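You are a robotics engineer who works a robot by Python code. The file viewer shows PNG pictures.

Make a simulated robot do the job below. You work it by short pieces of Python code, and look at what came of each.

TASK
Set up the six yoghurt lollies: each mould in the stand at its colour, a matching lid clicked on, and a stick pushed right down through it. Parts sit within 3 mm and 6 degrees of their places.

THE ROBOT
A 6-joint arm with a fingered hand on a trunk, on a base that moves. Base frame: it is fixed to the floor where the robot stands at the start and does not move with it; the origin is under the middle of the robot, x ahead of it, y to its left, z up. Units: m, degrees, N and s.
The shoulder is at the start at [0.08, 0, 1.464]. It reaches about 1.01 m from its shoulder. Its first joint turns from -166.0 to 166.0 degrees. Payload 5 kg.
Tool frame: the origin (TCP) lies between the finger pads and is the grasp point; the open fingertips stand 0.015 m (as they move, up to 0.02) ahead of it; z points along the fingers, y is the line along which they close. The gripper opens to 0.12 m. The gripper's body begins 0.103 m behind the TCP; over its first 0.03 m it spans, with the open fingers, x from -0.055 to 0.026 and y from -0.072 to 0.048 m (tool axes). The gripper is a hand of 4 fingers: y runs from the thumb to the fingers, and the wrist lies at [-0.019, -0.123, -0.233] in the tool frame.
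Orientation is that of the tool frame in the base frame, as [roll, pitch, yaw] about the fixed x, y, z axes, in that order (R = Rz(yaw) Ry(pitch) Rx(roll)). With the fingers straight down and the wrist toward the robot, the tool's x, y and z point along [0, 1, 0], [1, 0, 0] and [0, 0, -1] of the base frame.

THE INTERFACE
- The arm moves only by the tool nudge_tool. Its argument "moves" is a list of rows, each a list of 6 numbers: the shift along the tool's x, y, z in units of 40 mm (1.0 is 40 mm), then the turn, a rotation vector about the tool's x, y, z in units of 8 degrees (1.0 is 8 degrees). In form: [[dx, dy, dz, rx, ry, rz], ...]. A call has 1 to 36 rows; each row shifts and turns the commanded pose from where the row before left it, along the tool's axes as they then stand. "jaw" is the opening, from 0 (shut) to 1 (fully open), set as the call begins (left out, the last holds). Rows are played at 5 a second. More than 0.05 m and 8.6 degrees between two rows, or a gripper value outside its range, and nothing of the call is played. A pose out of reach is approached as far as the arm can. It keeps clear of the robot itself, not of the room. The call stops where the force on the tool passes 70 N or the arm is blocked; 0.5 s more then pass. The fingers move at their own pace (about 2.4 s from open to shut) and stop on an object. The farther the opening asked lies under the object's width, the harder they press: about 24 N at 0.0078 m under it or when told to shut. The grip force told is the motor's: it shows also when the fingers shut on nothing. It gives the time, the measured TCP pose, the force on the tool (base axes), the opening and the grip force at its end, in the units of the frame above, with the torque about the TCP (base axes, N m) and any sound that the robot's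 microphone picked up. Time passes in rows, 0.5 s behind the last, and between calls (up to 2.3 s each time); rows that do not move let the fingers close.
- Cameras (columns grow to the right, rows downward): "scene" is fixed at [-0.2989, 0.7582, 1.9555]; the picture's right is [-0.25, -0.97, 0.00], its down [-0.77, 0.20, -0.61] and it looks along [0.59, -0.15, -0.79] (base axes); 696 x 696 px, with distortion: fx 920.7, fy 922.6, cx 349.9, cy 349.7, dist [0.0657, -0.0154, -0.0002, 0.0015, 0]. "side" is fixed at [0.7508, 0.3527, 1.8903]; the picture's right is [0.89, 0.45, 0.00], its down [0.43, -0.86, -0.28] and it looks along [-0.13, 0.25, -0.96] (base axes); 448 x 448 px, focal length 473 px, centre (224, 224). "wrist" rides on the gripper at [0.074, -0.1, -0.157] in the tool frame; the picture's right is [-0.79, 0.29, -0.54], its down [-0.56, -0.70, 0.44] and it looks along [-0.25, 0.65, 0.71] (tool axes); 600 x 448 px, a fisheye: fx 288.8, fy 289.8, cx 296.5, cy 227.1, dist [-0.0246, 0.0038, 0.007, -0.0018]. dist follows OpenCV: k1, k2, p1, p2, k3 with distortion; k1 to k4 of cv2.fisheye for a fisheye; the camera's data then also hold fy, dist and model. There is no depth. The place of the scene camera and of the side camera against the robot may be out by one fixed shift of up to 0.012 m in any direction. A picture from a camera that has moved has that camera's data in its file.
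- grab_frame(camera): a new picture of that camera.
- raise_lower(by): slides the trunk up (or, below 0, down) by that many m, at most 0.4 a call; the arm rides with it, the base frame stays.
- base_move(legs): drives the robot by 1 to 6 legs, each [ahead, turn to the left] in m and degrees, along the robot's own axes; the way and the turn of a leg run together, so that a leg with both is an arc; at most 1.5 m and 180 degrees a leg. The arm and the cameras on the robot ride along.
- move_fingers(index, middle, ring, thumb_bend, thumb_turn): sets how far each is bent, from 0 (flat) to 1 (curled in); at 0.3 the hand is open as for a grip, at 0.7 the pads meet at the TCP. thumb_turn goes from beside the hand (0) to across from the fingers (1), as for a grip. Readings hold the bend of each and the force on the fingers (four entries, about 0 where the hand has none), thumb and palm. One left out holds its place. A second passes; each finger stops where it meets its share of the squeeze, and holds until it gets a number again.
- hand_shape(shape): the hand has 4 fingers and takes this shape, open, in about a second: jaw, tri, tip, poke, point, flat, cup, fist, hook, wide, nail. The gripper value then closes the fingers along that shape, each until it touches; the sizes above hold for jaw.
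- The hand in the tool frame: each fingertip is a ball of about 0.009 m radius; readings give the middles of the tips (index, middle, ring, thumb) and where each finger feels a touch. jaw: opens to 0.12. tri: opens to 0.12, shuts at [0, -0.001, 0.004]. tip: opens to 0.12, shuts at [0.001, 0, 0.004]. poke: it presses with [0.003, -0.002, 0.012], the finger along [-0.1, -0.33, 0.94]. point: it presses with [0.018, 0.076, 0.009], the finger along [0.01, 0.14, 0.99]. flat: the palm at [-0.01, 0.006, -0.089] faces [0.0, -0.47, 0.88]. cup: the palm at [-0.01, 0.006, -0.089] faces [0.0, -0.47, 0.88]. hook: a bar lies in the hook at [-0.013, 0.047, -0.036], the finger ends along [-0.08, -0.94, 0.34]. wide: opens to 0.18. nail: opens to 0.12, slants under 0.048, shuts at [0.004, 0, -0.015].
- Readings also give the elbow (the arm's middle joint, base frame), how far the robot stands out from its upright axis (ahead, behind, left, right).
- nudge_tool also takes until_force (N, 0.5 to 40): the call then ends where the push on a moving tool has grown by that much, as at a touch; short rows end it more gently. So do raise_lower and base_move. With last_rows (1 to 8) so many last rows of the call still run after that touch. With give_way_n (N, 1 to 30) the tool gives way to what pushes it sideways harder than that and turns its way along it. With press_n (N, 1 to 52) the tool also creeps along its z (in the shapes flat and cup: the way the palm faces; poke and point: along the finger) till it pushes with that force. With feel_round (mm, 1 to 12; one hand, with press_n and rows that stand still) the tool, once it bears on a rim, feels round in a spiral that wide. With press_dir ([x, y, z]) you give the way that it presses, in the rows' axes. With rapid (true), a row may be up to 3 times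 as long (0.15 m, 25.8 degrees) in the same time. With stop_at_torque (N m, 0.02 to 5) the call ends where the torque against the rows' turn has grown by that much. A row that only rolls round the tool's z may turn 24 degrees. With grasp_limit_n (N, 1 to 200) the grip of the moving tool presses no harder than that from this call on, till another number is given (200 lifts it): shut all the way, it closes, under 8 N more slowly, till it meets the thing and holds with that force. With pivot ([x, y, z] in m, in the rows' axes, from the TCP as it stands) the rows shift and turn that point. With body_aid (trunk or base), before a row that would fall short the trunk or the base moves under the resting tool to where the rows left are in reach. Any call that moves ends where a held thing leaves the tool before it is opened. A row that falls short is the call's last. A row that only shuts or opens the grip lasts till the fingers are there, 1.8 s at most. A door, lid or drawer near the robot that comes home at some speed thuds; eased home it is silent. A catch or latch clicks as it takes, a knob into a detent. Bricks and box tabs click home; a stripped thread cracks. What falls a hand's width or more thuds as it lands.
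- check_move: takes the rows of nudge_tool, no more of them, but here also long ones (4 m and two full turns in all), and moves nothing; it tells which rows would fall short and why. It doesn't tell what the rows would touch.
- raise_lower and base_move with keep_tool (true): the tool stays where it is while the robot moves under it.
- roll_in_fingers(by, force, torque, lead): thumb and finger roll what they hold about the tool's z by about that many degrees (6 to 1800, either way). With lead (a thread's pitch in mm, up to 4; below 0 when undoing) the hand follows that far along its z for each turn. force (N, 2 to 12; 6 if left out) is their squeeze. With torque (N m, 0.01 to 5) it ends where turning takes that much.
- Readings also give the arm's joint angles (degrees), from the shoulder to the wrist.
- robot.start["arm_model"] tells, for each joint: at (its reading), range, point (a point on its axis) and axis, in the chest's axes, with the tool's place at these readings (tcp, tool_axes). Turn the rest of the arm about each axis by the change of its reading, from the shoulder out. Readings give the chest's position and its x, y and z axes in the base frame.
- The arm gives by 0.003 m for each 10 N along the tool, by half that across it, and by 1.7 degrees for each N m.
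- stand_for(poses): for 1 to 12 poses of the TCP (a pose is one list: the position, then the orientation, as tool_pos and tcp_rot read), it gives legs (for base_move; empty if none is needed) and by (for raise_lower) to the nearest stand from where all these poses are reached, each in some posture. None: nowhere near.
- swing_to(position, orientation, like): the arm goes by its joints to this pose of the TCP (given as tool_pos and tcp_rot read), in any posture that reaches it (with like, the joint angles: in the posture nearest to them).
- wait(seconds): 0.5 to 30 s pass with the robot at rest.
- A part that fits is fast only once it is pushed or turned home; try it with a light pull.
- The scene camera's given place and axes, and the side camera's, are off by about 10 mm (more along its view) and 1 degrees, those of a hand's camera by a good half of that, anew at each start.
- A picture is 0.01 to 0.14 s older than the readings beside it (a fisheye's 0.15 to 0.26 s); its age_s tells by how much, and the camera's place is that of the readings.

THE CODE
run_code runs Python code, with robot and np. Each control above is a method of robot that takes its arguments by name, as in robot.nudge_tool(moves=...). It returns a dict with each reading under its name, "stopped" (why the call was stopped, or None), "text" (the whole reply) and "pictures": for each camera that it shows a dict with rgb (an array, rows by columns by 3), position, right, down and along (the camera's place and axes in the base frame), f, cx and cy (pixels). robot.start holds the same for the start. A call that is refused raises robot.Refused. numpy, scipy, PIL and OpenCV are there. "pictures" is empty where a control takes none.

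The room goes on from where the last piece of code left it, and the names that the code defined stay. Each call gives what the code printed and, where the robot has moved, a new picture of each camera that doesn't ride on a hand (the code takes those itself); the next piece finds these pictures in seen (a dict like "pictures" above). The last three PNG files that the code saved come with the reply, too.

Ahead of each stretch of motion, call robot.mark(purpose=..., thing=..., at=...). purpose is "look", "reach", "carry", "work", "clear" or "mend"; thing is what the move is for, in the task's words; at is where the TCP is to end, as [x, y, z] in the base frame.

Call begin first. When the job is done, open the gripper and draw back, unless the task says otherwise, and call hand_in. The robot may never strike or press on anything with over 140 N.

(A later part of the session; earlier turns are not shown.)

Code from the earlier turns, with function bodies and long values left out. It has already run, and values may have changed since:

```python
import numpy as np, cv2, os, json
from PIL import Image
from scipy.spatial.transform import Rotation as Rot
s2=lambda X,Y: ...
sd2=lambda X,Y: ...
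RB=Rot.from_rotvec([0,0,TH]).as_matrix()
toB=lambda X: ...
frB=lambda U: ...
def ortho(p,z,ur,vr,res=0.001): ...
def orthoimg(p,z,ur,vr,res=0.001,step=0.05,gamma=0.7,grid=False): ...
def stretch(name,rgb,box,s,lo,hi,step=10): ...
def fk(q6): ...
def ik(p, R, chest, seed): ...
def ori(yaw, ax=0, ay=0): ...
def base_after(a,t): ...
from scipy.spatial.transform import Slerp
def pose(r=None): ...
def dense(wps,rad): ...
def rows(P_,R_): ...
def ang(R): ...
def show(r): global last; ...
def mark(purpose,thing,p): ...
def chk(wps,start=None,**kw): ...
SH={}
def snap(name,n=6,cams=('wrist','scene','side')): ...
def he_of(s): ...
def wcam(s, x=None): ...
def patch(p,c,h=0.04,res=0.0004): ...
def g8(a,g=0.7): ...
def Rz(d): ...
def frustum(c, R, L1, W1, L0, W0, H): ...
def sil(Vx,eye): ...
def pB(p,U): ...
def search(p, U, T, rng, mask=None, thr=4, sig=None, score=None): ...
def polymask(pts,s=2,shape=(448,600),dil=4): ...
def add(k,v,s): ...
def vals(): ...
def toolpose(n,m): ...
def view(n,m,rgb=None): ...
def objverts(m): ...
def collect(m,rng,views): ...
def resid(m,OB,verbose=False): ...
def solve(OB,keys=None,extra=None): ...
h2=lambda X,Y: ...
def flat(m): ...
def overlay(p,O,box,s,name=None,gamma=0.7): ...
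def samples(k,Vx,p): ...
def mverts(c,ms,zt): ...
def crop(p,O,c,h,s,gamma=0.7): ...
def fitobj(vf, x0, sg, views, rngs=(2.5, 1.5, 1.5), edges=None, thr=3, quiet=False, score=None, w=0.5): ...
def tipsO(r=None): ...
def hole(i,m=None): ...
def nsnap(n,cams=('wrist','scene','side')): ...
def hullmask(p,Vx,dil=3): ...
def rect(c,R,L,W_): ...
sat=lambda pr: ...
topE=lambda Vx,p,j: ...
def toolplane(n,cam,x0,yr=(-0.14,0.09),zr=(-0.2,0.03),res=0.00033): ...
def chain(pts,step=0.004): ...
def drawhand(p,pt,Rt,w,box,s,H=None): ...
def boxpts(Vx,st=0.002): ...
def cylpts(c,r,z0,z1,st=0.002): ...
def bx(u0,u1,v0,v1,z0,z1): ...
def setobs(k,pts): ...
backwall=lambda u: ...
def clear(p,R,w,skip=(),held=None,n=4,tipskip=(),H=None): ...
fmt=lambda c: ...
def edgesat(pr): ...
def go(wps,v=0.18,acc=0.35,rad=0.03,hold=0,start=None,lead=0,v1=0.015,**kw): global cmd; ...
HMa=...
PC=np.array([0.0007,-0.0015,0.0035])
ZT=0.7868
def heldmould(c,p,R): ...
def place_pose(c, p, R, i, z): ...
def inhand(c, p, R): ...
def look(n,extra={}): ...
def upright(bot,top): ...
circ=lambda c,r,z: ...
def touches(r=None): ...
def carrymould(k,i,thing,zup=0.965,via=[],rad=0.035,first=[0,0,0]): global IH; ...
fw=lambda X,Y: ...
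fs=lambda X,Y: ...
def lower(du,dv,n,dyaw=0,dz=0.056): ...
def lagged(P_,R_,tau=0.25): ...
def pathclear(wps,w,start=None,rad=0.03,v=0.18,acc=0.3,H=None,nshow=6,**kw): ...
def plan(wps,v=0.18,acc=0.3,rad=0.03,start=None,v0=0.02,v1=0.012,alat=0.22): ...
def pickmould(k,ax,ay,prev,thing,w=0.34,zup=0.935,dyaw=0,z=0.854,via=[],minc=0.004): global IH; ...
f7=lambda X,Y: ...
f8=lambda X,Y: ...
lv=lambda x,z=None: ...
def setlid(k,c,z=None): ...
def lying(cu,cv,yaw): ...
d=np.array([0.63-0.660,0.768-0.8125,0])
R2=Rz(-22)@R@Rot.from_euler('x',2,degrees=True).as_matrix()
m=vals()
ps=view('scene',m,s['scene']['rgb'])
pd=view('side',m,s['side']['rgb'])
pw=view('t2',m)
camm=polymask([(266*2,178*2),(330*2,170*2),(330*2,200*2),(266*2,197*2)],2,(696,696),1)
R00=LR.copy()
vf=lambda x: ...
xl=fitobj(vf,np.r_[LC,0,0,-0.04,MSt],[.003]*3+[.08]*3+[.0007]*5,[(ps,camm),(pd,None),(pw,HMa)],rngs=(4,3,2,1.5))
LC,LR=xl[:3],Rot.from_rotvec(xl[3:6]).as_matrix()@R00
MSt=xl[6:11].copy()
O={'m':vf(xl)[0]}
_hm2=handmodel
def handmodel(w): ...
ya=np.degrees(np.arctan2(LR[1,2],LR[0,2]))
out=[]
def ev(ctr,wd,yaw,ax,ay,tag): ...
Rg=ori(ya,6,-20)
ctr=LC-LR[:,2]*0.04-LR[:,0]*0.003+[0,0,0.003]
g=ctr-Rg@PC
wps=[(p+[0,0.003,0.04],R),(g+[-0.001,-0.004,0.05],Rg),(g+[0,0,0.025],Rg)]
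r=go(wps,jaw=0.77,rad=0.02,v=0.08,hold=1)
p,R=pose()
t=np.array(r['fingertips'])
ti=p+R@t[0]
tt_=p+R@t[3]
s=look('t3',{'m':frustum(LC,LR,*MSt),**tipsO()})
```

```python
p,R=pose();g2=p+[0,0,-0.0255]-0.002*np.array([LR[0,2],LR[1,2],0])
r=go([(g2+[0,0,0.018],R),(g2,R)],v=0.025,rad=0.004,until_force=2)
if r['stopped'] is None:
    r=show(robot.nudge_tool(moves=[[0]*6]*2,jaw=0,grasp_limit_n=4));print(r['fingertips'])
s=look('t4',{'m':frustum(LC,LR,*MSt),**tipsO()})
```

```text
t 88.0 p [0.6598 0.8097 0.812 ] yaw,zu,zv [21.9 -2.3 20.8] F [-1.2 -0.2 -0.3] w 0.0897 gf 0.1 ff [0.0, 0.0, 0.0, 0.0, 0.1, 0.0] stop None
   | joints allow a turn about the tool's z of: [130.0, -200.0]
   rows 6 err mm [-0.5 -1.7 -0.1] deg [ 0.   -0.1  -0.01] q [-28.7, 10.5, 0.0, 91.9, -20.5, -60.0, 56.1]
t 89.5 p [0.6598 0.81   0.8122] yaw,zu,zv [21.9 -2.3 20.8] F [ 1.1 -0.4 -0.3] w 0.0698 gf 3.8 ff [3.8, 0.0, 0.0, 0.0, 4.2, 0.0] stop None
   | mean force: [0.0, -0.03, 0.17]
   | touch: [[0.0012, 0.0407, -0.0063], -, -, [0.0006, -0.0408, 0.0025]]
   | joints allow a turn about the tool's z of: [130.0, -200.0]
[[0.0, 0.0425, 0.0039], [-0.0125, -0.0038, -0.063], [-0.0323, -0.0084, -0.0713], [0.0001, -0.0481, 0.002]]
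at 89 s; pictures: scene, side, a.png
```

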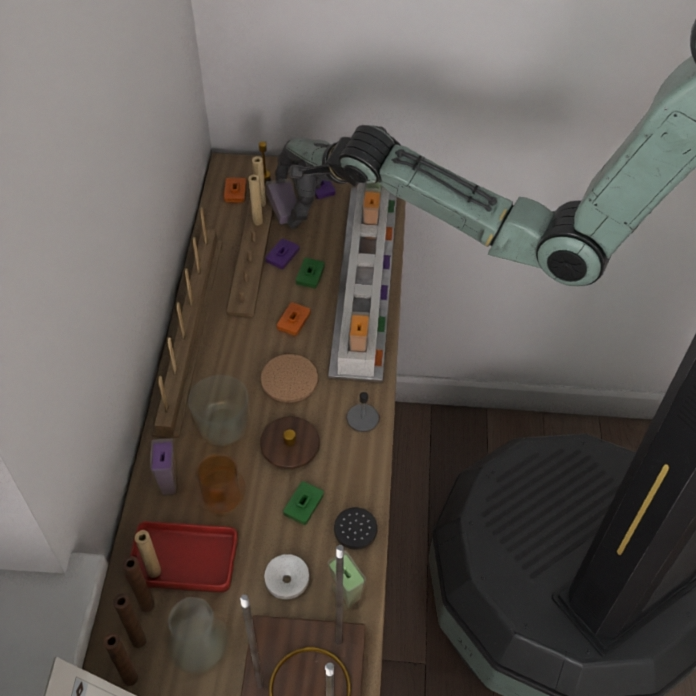

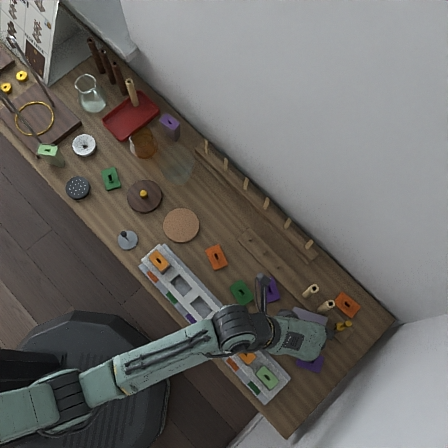

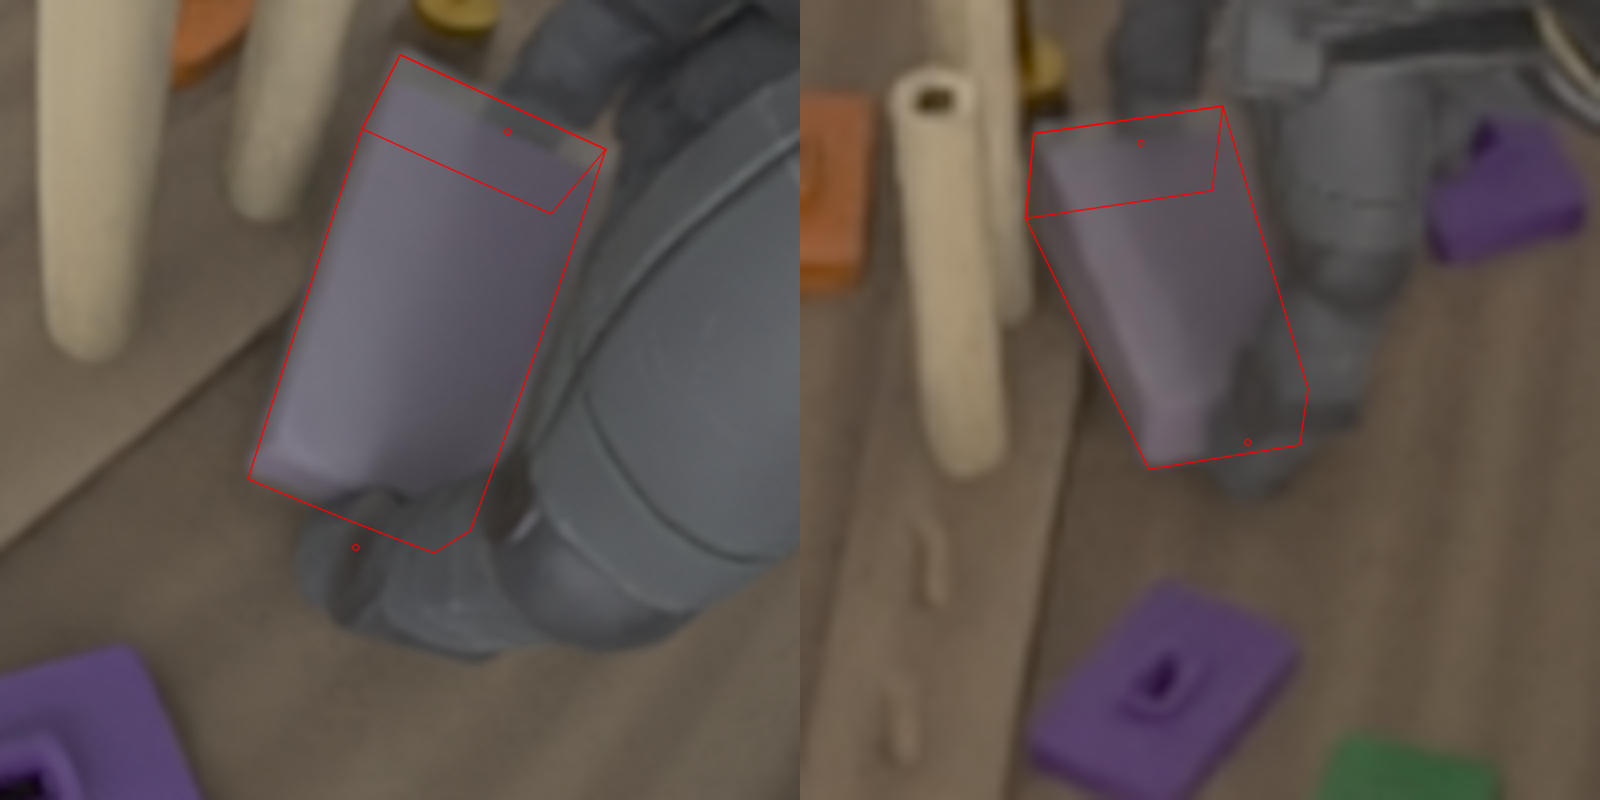

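```python
p,R=pose();d=np.array([0.628-0.659,0.768-0.8144,0]);R2=Rz(-22)@R@Rot.from_euler('x',2.5,degrees=True).as_matrix()
IH=(R.T@(LC-p),R.T@LR)
mark('mend','fallen purple mould',p+d-[0,0,.006])
r=go([(p+d*0.35+[0,-0.002,0.003],Rz(-4)@R),(p+d+[0,0,0.002],R2)],v=0.05,rad=0.012)
p,R=pose()
if r['stopped'] is None: r=go([(p-[0,0,0.013],R)],v=0.012,until_force=1.5)
s=look('t5')
```

```text
t 92.2 p [0.629  0.7637 0.815 ] yaw,zu,zv [ 0.9  2.6 19.8] F [-0.2  0.2 -0.5] w 0.0695 gf 4.4 ff [3.8, 0.0, 0.0, 0.0, 4.2, 0.1] stop None
   | touch: [[0.001, 0.0399, -0.0081], -, -, [0.001, -0.0409, 0.0028]]
   | joints allow a turn about the tool's z of: [80.0, -220.0]
   rows 11 err mm [0.2 0.1 0.8] deg [ 0.4  -0.3  -0.02] q [-37.0, 7.8, 0.0, 97.1, -34.8, -77.3, 81.4]
t 93.7 p [0.6296 0.7638 0.8083] yaw,zu,zv [ 1.   2.6 19.8] F [-0.2 -0.4 -0.3] w 0.0694 gf 4.1 ff [3.9, 0.0, 0.0, 0.1, 4.1, 0.0] stop stopped in row 5: the force on the tool changed by as much as was asked; the commanded pose now lies on the row's line, as far along as the tool got
   | touch: [[0.0025, 0.0391, -0.0084], -, -, [0.0005, -0.04, 0.0026]]
   | joints allow a turn about the tool's z of: [90.0, -230.0]
   | stopped in row 5: the force on the tool changed by as much as was asked; the commanded pose now lies on the row's line, as far along as the tool got
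   rows 6 err mm [0.6 0.1 6.3] deg [ 0.03  0.01 -0.09] q [-36.9, 7.7, 0.0, 96.0, -34.9, -76.4, 82.0]
at 94 s; pictures: scene, side, a.png
```

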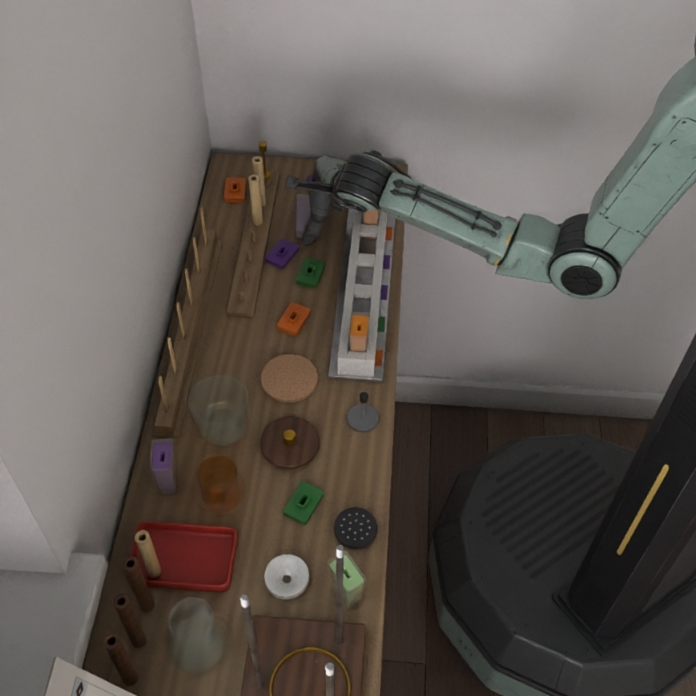

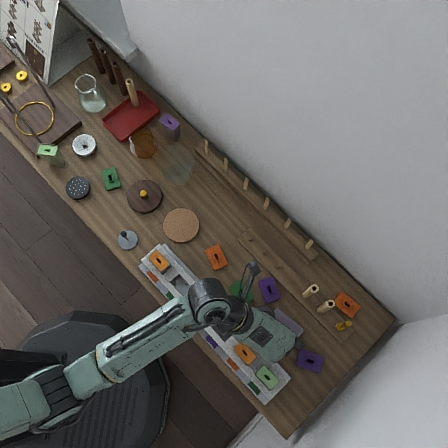

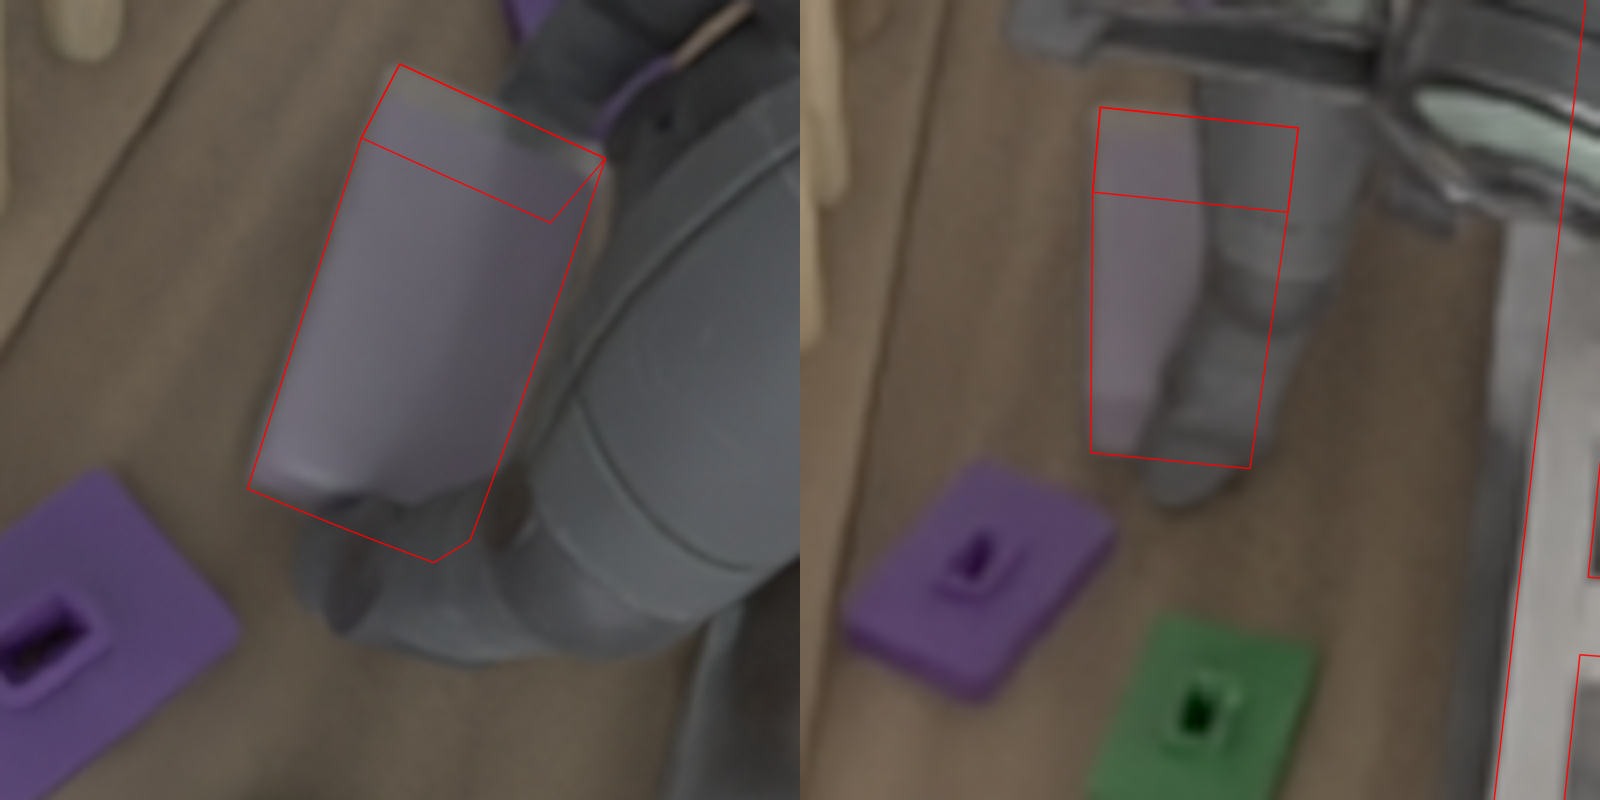

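```python
p,R=pose();LC=p+R@IH[0];LR=R@IH[1];print(LC,LR.round(3))
setobs('mP2',boxpts(frustum(LC-[0,0,.002],LR,*MSt)))
Rg=ori(92,0,-14);g=LC-LR[:,2]*0.021-Rg@PC
wps=[(p+[0.0025,0,0.004],R),(p+[0.003,0,0.045],R),(g+[0,0,0.052],Rg)]
pathclear(wps,0.085,tipskip=['mP2'],rad=[0.002,0.02])
mark('mend','fallen purple mould',g)
r=go(wps,jaw=0.71,lead=1,rad=[0.002,0.02],hold=1)
IH=None;s=look('t6');m=vals()
ps=view('scene',m,s['scene']['rgb']);pd=view('side',m,s['side']['rgb']);pw=view('t6',m)
O={'m':frustum(LC,LR,*MSt)}
Image.fromarray(np.hstack([crop(pw,O,LC-LR[:,2]*.04,70,4),crop(ps,O,LC-[.04,0,0],35,8),crop(pd,O,LC-[.04,0,0],35,8)])).save('a.png')
```

```text
[0.66993268 0.77038692 0.80418614] [[-0.058 -0.046  0.997]
 [ 0.994 -0.099  0.053]
 [ 0.096  0.994  0.051]]
rows 18 path clearance: palm/mO2 4 palm/mG2 5 ttip/lP1 7 itip/lP2 7 index/mP2 8 index/tube2 12
t 98.4 p [0.6498 0.7696 0.859 ] yaw,zu,zv [ 91.7 -13.7   0.2] F [-0.6  0.6  0.2] w 0.0837 gf 0.1 ff [0.0, 0.0, 0.1, 0.0, 0.0, 0.0] stop None
   | joints allow a turn about the tool's z of: [120.0, -80.0]
   rows 19 err mm [-0.6 -1.2  0.7] deg [-0.72 -0.3   0.1 ] q [-10.9, 21.8, 0.0, 87.2, 33.0, -86.1, -32.0]
at 98 s; pictures: scene, side, a.png
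```

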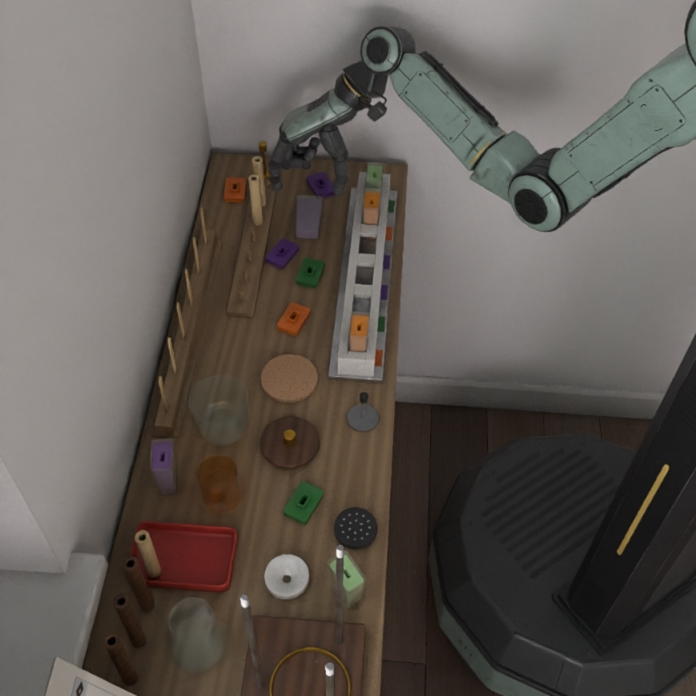

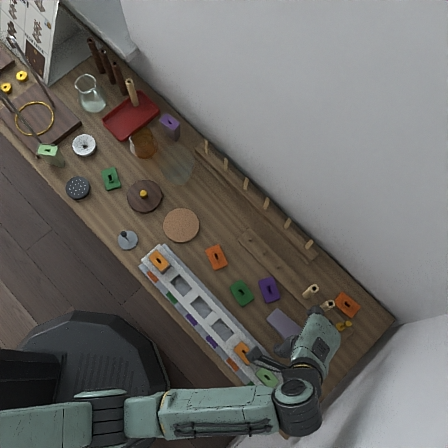

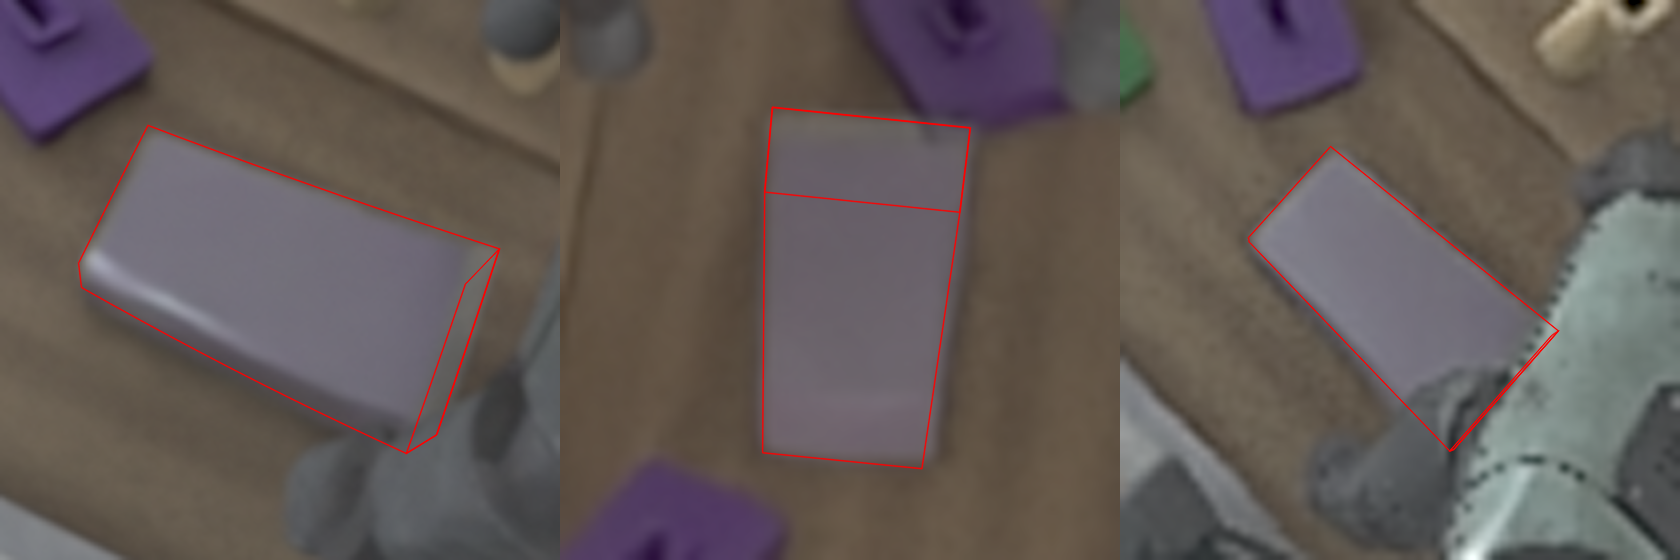

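```python
R00=LR.copy();hm_=polymask([(540,640),(600,600),(650,545),(900,400),(900,896),(520,896)])
sm=polymask([(288*2,328*2),(310*2,305*2),(350*2,310*2),(350*2,400*2),(270*2,350*2)],2,(448,448),1)
xl=fitobj(vf,np.r_[LC,-0.08,0,0,MSt],[.003]*3+[.08]*3+[.0007]*5,[(ps,None),(pd,sm),(pw,hm_)],rngs=(3,2,1.5))
LC,LR=xl[:3],Rot.from_rotvec(xl[3:6]).as_matrix()@R00;print(LC,LR.round(3),vf(xl)[0][:,2].round(4))
ya=np.degrees(np.arctan2(LR[1,2],LR[0,2]));setobs('mP2',boxpts(frustum(LC,LR,*MSt)))
Rg=ori(90+ya,0,-14);ctr=LC-LR[:,2]*0.020;ctr[2]=max(ctr[2]+0.001,ZT+0.0155);g=ctr-Rg@PC;print(g,fmt(clear(g,Rg,0.056,tipskip=['mP2'])))
r=go([(g+[0,0,0.03],Rg),(g,Rg)],v=0.025,rad=0.008,jaw=0.47,until_force=2)
p,R=pose()
if r['stopped'] is None and max(r['finger forces'])<1:
    r=show(robot.nudge_tool(moves=[[0]*6]*2,jaw=0,grasp_limit_n=5));print(r['fingertips'])
p,R=pose();IH=(R.T@(LC-p),R.T@LR);s=look('t7')
```

```text
fit [ 0.6718  0.7696  0.8021 -0.0963  0.0156 -0.0175  0.0436  0.0271  0.035   0.0181  0.0809] sd [0.0005 0.0003 0.0007 0.0184 0.0125 0.006  0.0004 0.0006 0.0004 0.0006 0.0005] n 130 med 0.18
[0.67179974 0.76955108 0.80212671] [[-0.04  -0.031  0.999]
 [ 0.999 -0.002  0.04 ]
 [ 0.001  1.     0.031]] [0.7886 0.7886 0.8157 0.8157 0.7906 0.7906 0.8087 0.8086]
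[0.65329036 0.77031995 0.80573523] thumb/mP2 14 mid/mP2 15 index/mP2 15 itip/board 18
t 101.0 p [0.6533 0.7727 0.8056] yaw,zu,zv [ 92.3 -14.3  -1. ] F [ 0.2 -0.2  0. ] w 0.057 gf 0.1 ff [0.2, 0.1, 0.1, 0.0, 0.4, 0.0] stop None
   | touch: [-, -, -, [-0.0078, -0.0413, 0.0142]]
   | joints allow a turn about the tool's z of: [150.0, -60.0]
   rows 11 err mm [-0.   2.4 -0.1] deg [0.48 0.3  0.06] q [-10.7, 22.1, 0.0, 78.0, 33.5, -80.1, -36.9]
t 102.7 p [0.6534 0.7726 0.8057] yaw,zu,zv [ 92.3 -14.3  -1.1] F [ 0.   0.9 -0.2] w 0.0444 gf 5.3 ff [3.8, 0.1, 0.0, 0.0, 4.3, 0.0] stop None
   | mean force: [0.11, -0.08, -0.05]
   | touch: [[-0.0001, 0.0236, 0.0039], -, -, [-0.0011, -0.0228, 0.0048]]
   | joints allow a turn about the tool's z of: [150.0, -60.0]
[[0.0009, 0.0298, 0.0037], [-0.0124, -0.0057, -0.0632], [-0.0327, -0.0078, -0.0725], [-0.0003, -0.0307, 0.0027]]
at 103 s; pictures: scene, side, a.png
```

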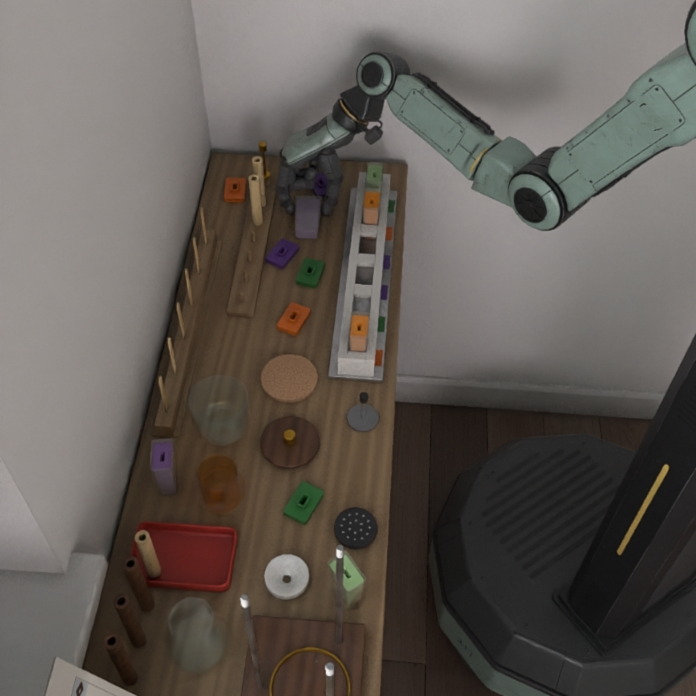

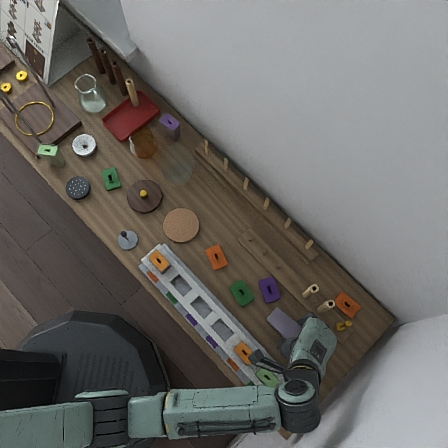

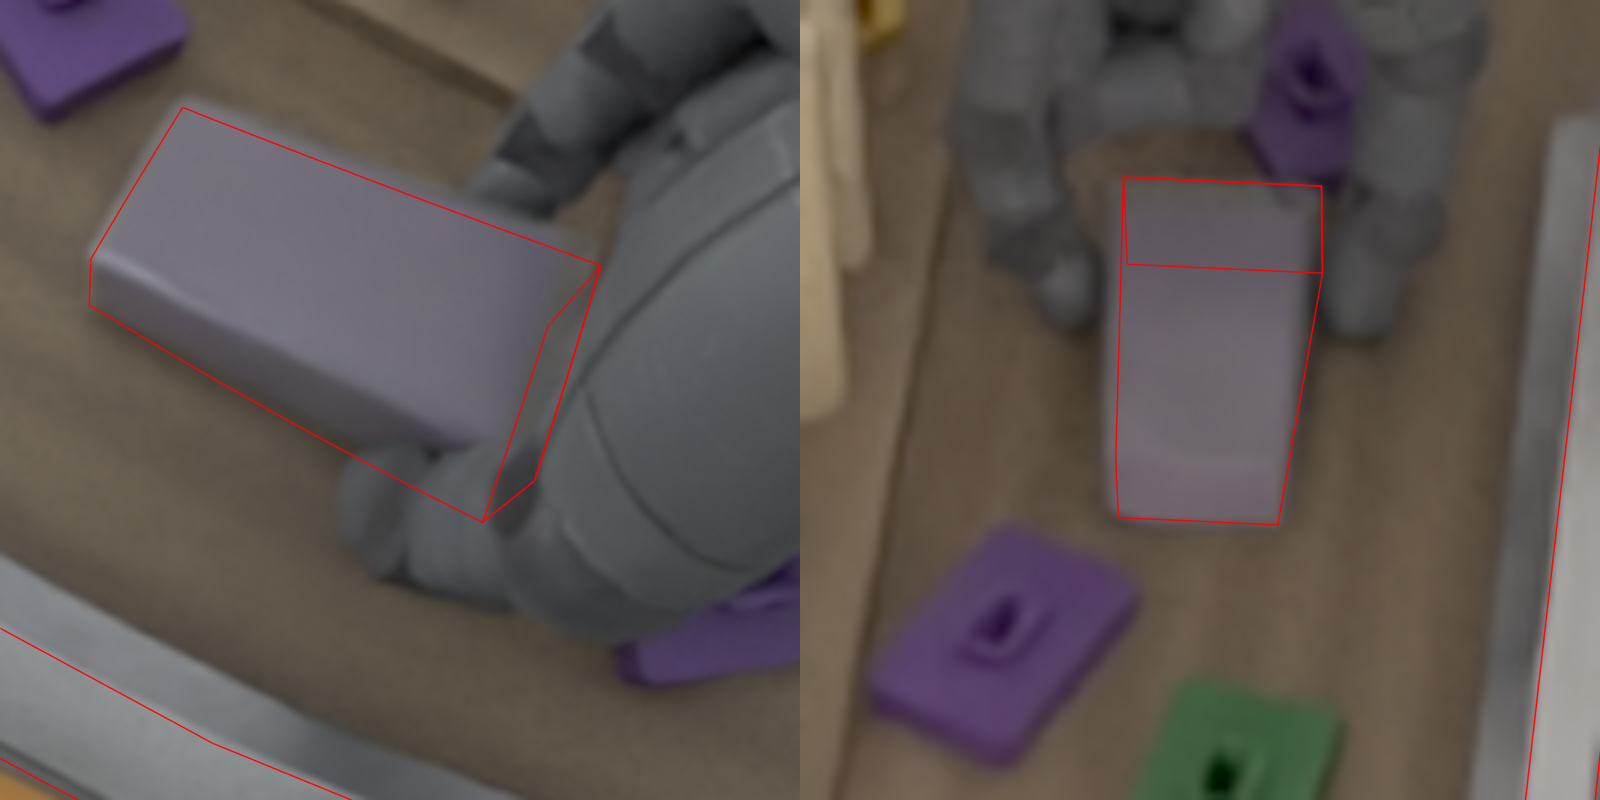

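```python
ZT=0.7893
p,R=pose();LC[1]+=0.002;IH=(R.T@(LC-p),R.T@LR)
def heldIH():
    pts=boxpts(frustum(IH[0]-IH[1][:,2]*0.004,IH[1],*(MSt-0.008)),0.008);return np.c_[pts,np.full(len(pts),0.004)]
wps=[(p+[-0.005,0,0.04],ori(94,0,-5)),(np.array([0.60,0.765,0.90]),ori(100,0,25))]
if pathclear(wps,0.044,skip=['mP2'],held=heldIH(),v=0.1)>0.008:
    mark('mend','fallen purple mould',[0.475,0.657,0.865])
    r=go(wps,v=0.1,hold=1);s=look('t8')
```

```text
rows 12 path clearance: index/table 19 held/lP2 19 held/lP1 20 index/tube2 20 itip/board 21 index/tube1 23
t 105.4 p [0.5988 0.7642 0.8999] yaw,zu,zv [100.2  25.    4.4] F [0.2 0.5 0. ] w 0.043 gf 4.8 ff [3.2, 0.0, 0.0, 0.0, 3.2, 0.1] stop None
   | touch: [[0.0007, 0.0232, 0.0042], -, -, [-0.0002, -0.0237, 0.0035]]
   | joints allow a turn about the tool's z of: [130.0, -70.0]
   rows 12 err mm [-1.2 -0.8 -0.1] deg [-0.09 -0.4  -0.18] q [-29.8, 8.7, 0.0, 113.1, 0.5, -78.0, -38.9]
at 105 s; pictures: scene, side, a.png
```

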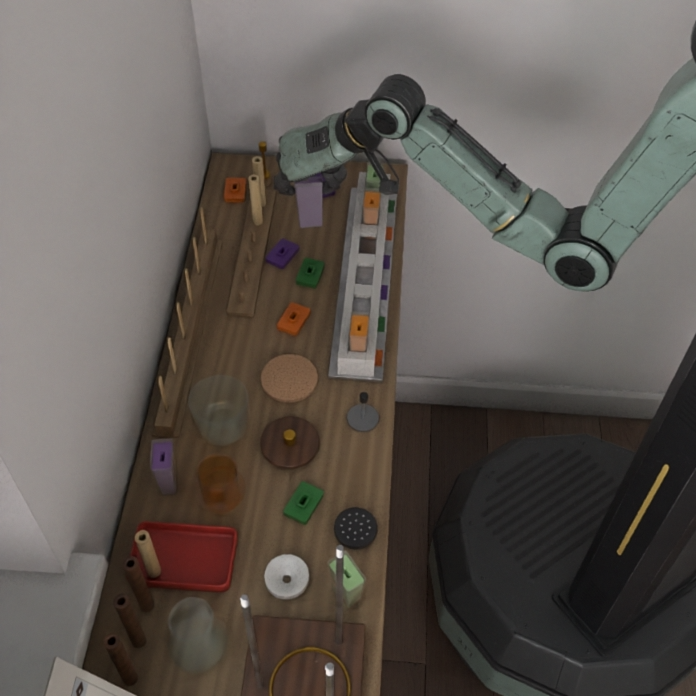

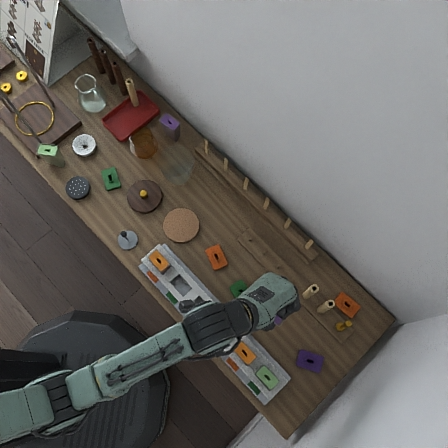

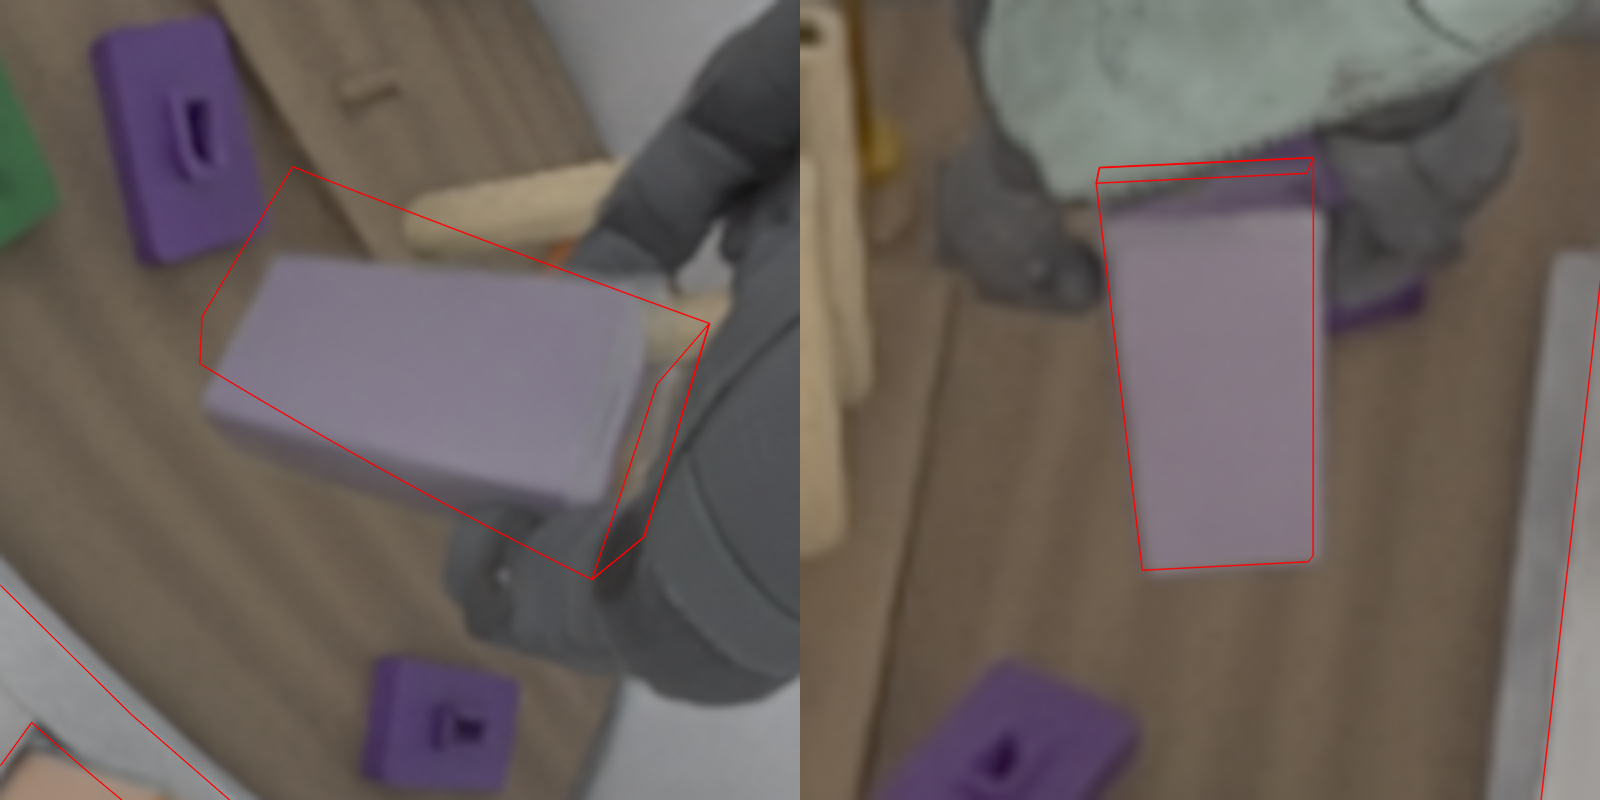

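```python
def fitheld(n,a0,wm,sm=None,useside=False,rngs=(4,3,2,1.5),sg=(.0015,.06)):
    global IH
    m=vals();pt,Rt=toolpose(n,m);pt=toB(pt);Rt=RB.T@Rt;pv=np.array([0,0,0.004])
    Ra=Rot.from_euler('y',a0,degrees=True).as_matrix()
    def ih(x):
        Q_=Rot.from_rotvec(x[3:6]).as_matrix()@Ra;return pv+x[:3]+Q_@(IH[0]-pv),Q_@IH[1]
    f=lambda x:[frustum(pt+Rt@ih(x)[0],Rt@ih(x)[1],*MSt)]
    vv=[(view(n,m),wm),(view('scene',m,SH[n]['scene']['rgb']),sm)]
    x=fitobj(f,np.zeros(6),[sg[0]]*3+[.03,sg[1],.03],vv,rngs=rngs);O={'m':f(x)[0]};IH=ih(x)
    c_=O['m'].mean(0);Image.fromarray(np.hstack([crop(vv[0][0],O,c_,80,5),crop(vv[1][0],O,c_,40,10)])).save('a.png')
    print('axis',(Rt@IH[1])[:,2].round(3),'foot',O['m'][4:].mean(0).round(4),'rim',O['m'][:4].mean(0).round(4))
IH0=IH
wm=polymask([(515,660),(545,625),(600,615),(640,560),(655,520),(585,510),(600,470),(735,335),(1200,335),(1200,896),(520,896)],dil=2)
fitheld('t8',-22,wm,sg=(.0015,.12))
```

```text
fit [ 0.0023  0.0002  0.0005 -0.0236 -0.1008 -0.0479] sd [0.0002 0.0002 0.0003 0.009  0.0086 0.0087] n 114 med 0.23
axis [0.345 0.081 0.935] foot [0.5788 0.7567 0.8379] rim [0.6065 0.7632 0.9129]
at 105 s; pictures: a.png
```

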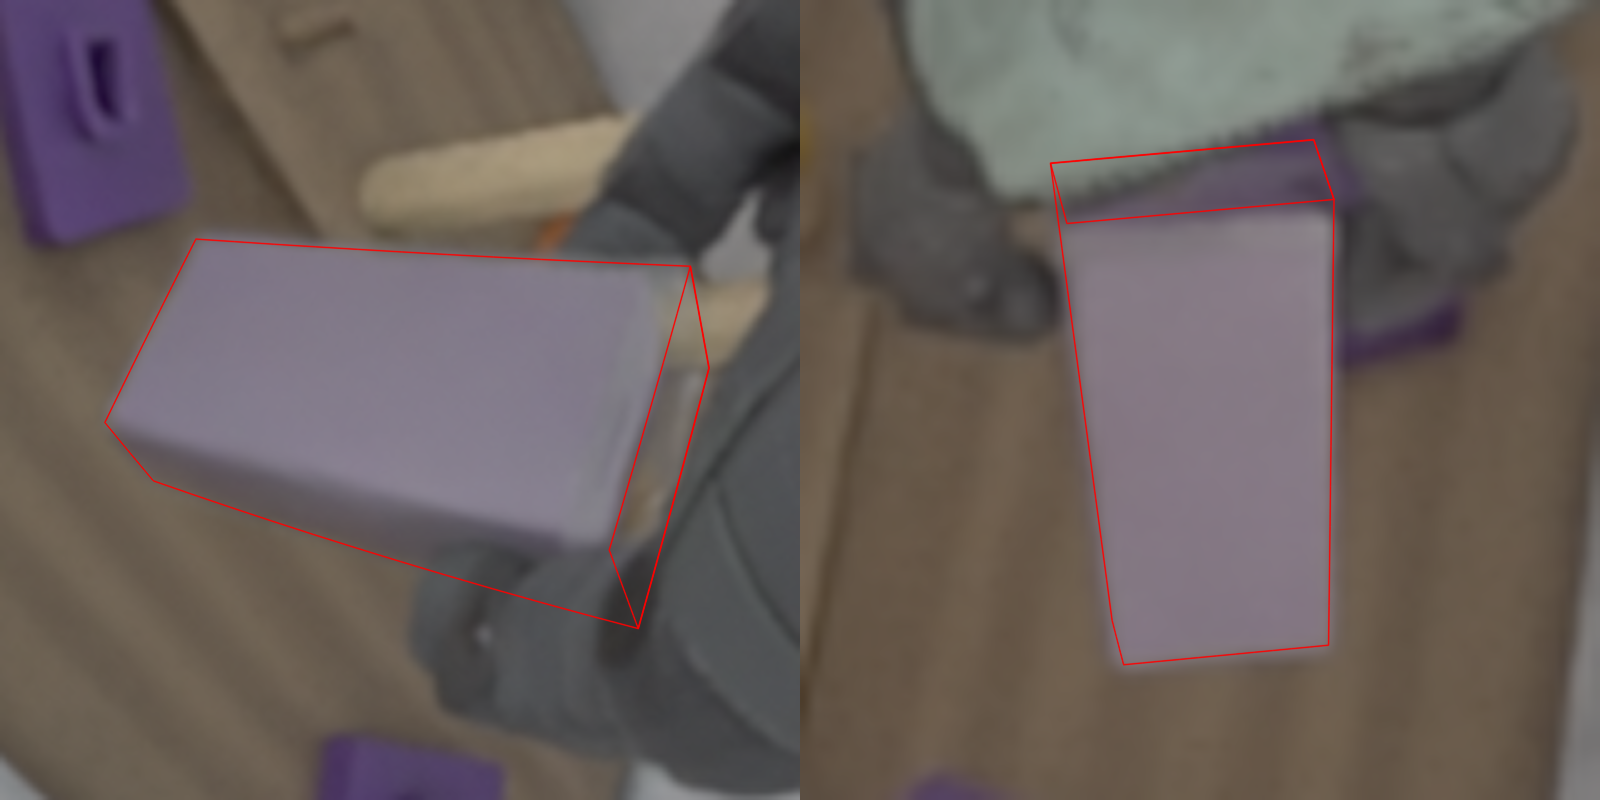

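```python
def tool_for(i,yaw,footz):
    Rm=Rz(yaw);R_=Rm@IH[1].T;h=hole(i);return np.array([h[0],h[1],footz+MSt[4]])-R_@IH[0],R_
tg,Rt_=tool_for(2,180,0.850);print(tg,ang(Rt_))
p,R=pose();mid=Slerp([0,1],Rot.from_matrix([R,Rt_]))(0.35).as_matrix()
wps=[([0.55,0.73,0.94],mid),(tg+[0,0,0.028],Rt_),(tg,Rt_)]
cl=pathclear(wps,0.044,skip=['mP2'],held=heldIH(),v=0.14,rad=[0.04,0.015]);pathclear([(tg-[0,0,.053],Rt_)],0.056,start=wps[-1],skip=['mP2'])
P_,R_=plan(wps+[(tg-[0,0,.053],Rt_)],0.14,rad=0.015);tx=robot.check_move(moves=rows(P_,R_))['text'];print(tx)
if cl>0.006 and tx.startswith('every'):
    r=go(wps,v=0.14,rad=[0.04,0.015],hold=1);s=look('t9')
```

```text
[0.47335859 0.65519366 0.91574817] [176.6   1.7  46.1]
rows 18 path clearance: held/stand 12 held/lP1 41 itip/tube1 47 ttip/mO2 48 held/lG2 53 index/table 119
rows 4 path clearance: itip/stand 10 index/table 70 wrist/endwall 169
every row is in reach
fingertips at the last pose, as now bent (base frame): [[0.641, 0.47, 0.86], [0.656, 0.417, 0.917], [0.661, 0.423, 0.939], [0.696, 0.446, 0.86]]
t 109.3 p [0.4743 0.6543 0.915 ] yaw,zu,zv [176.1   1.8  46.2] F [ 0.1 -0.8 -0.6] w 0.043 gf 4.4 ff [3.2, 0.0, 0.0, 0.0, 3.2, 0.0] stop None
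   | touch: [[0.0002, 0.0227, 0.0043], -, -, [0.0005, -0.0235, 0.0036]]
   | joints allow a turn about the tool's z of: [30.0, -30.0]
   rows 19 err mm [ 0.9 -0.8 -0.7] deg [ 0.08 -0.1   0.58] q [-12.3, -6.0, 0.0, 124.2, 57.2, -97.8, -120.2]
at 109 s; pictures: scene, side, a.png
```

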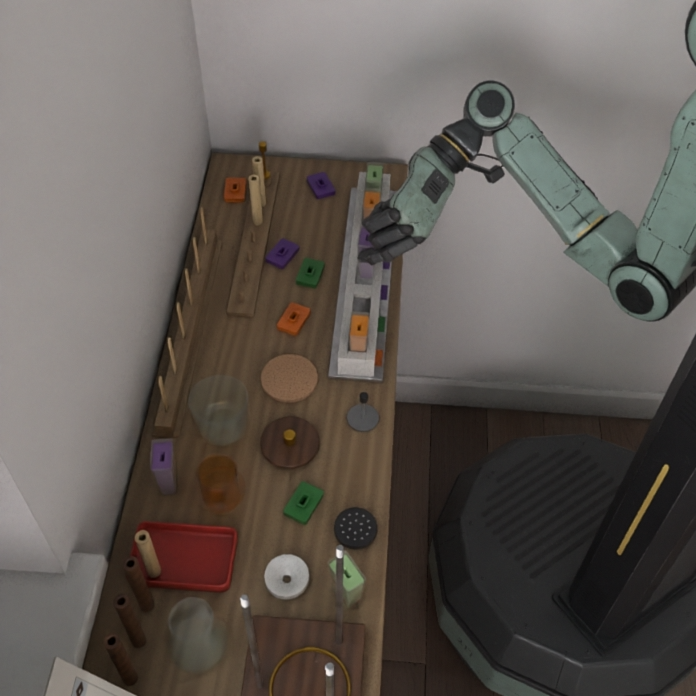

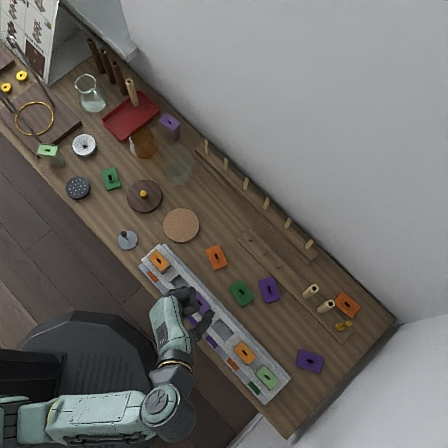

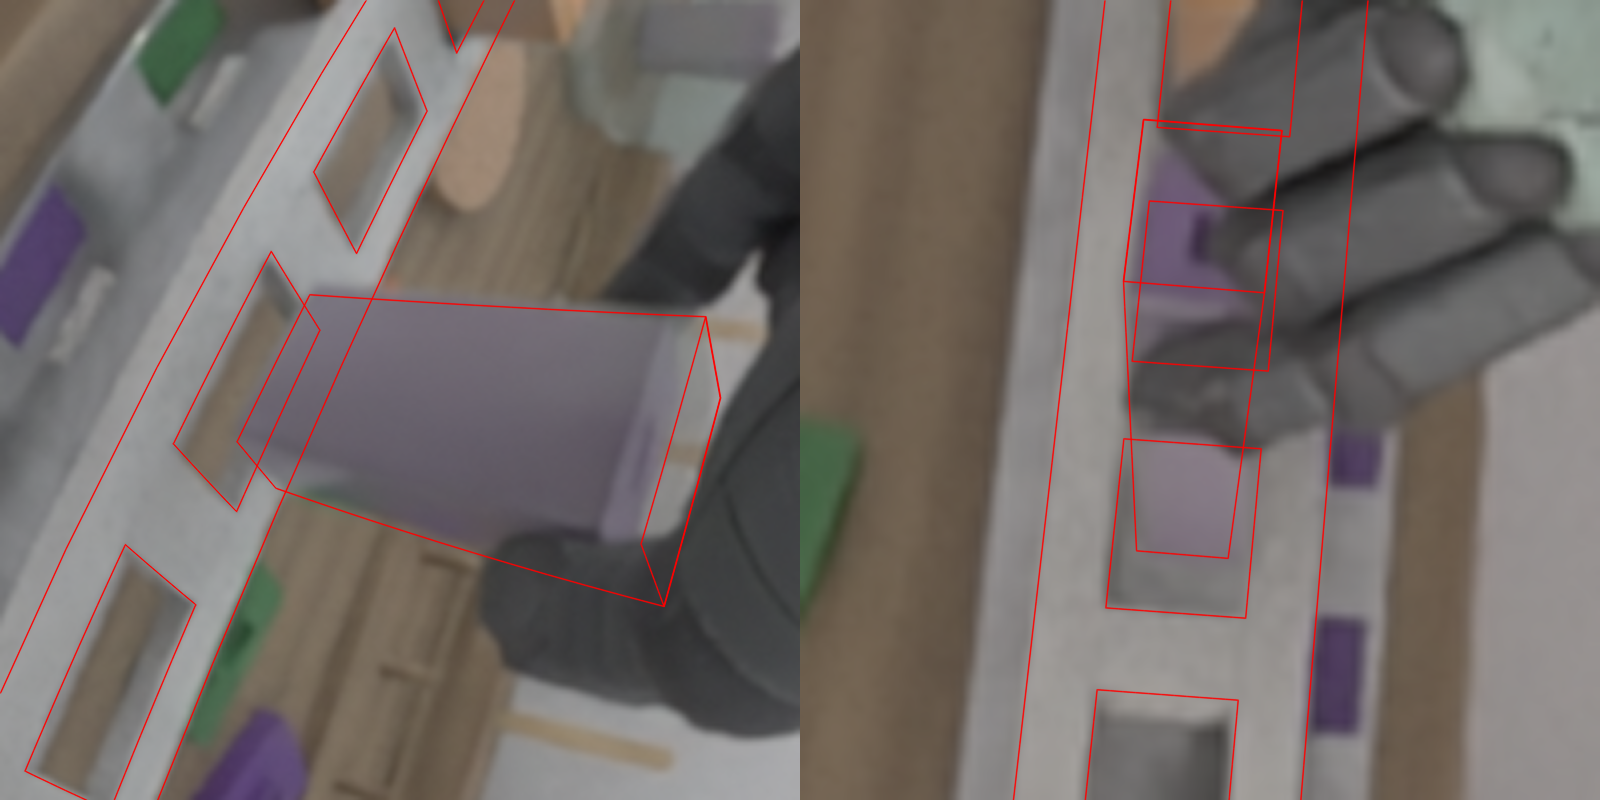

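```python
s=lower(-0.0004,0.0018,'t10',dz=0.058)
```

```text
t 112.4 p [0.4741 0.657  0.8632] yaw,zu,zv [176.2   1.7  46.1] F [-0.7  0.4 -0.3] w 0.0429 gf 5.3 ff [3.9, 0.1, 0.0, 0.0, 4.0, 0.0] stop stopped in row 12: the force on the tool changed by as much as was asked; the commanded pose now lies on the row's line, as far along as the tool got
   | touch: [[0.0005, 0.0216, 0.0035], -, -, [-0.0006, -0.024, 0.0027]]
   | joints allow a turn about the tool's z of: [30.0, -70.0]
   | stopped in row 12: the force on the tool changed by as much as was asked; the commanded pose now lies on the row's line, as far along as the tool got
   rows 12 err mm [0.2 0.9 6.2] deg [-0.07  0.1  -0.07] q [-12.6, -8.1, 0.0, 117.2, 56.3, -92.6, -127.7]
at 112 s; pictures: scene, side, a.png
```

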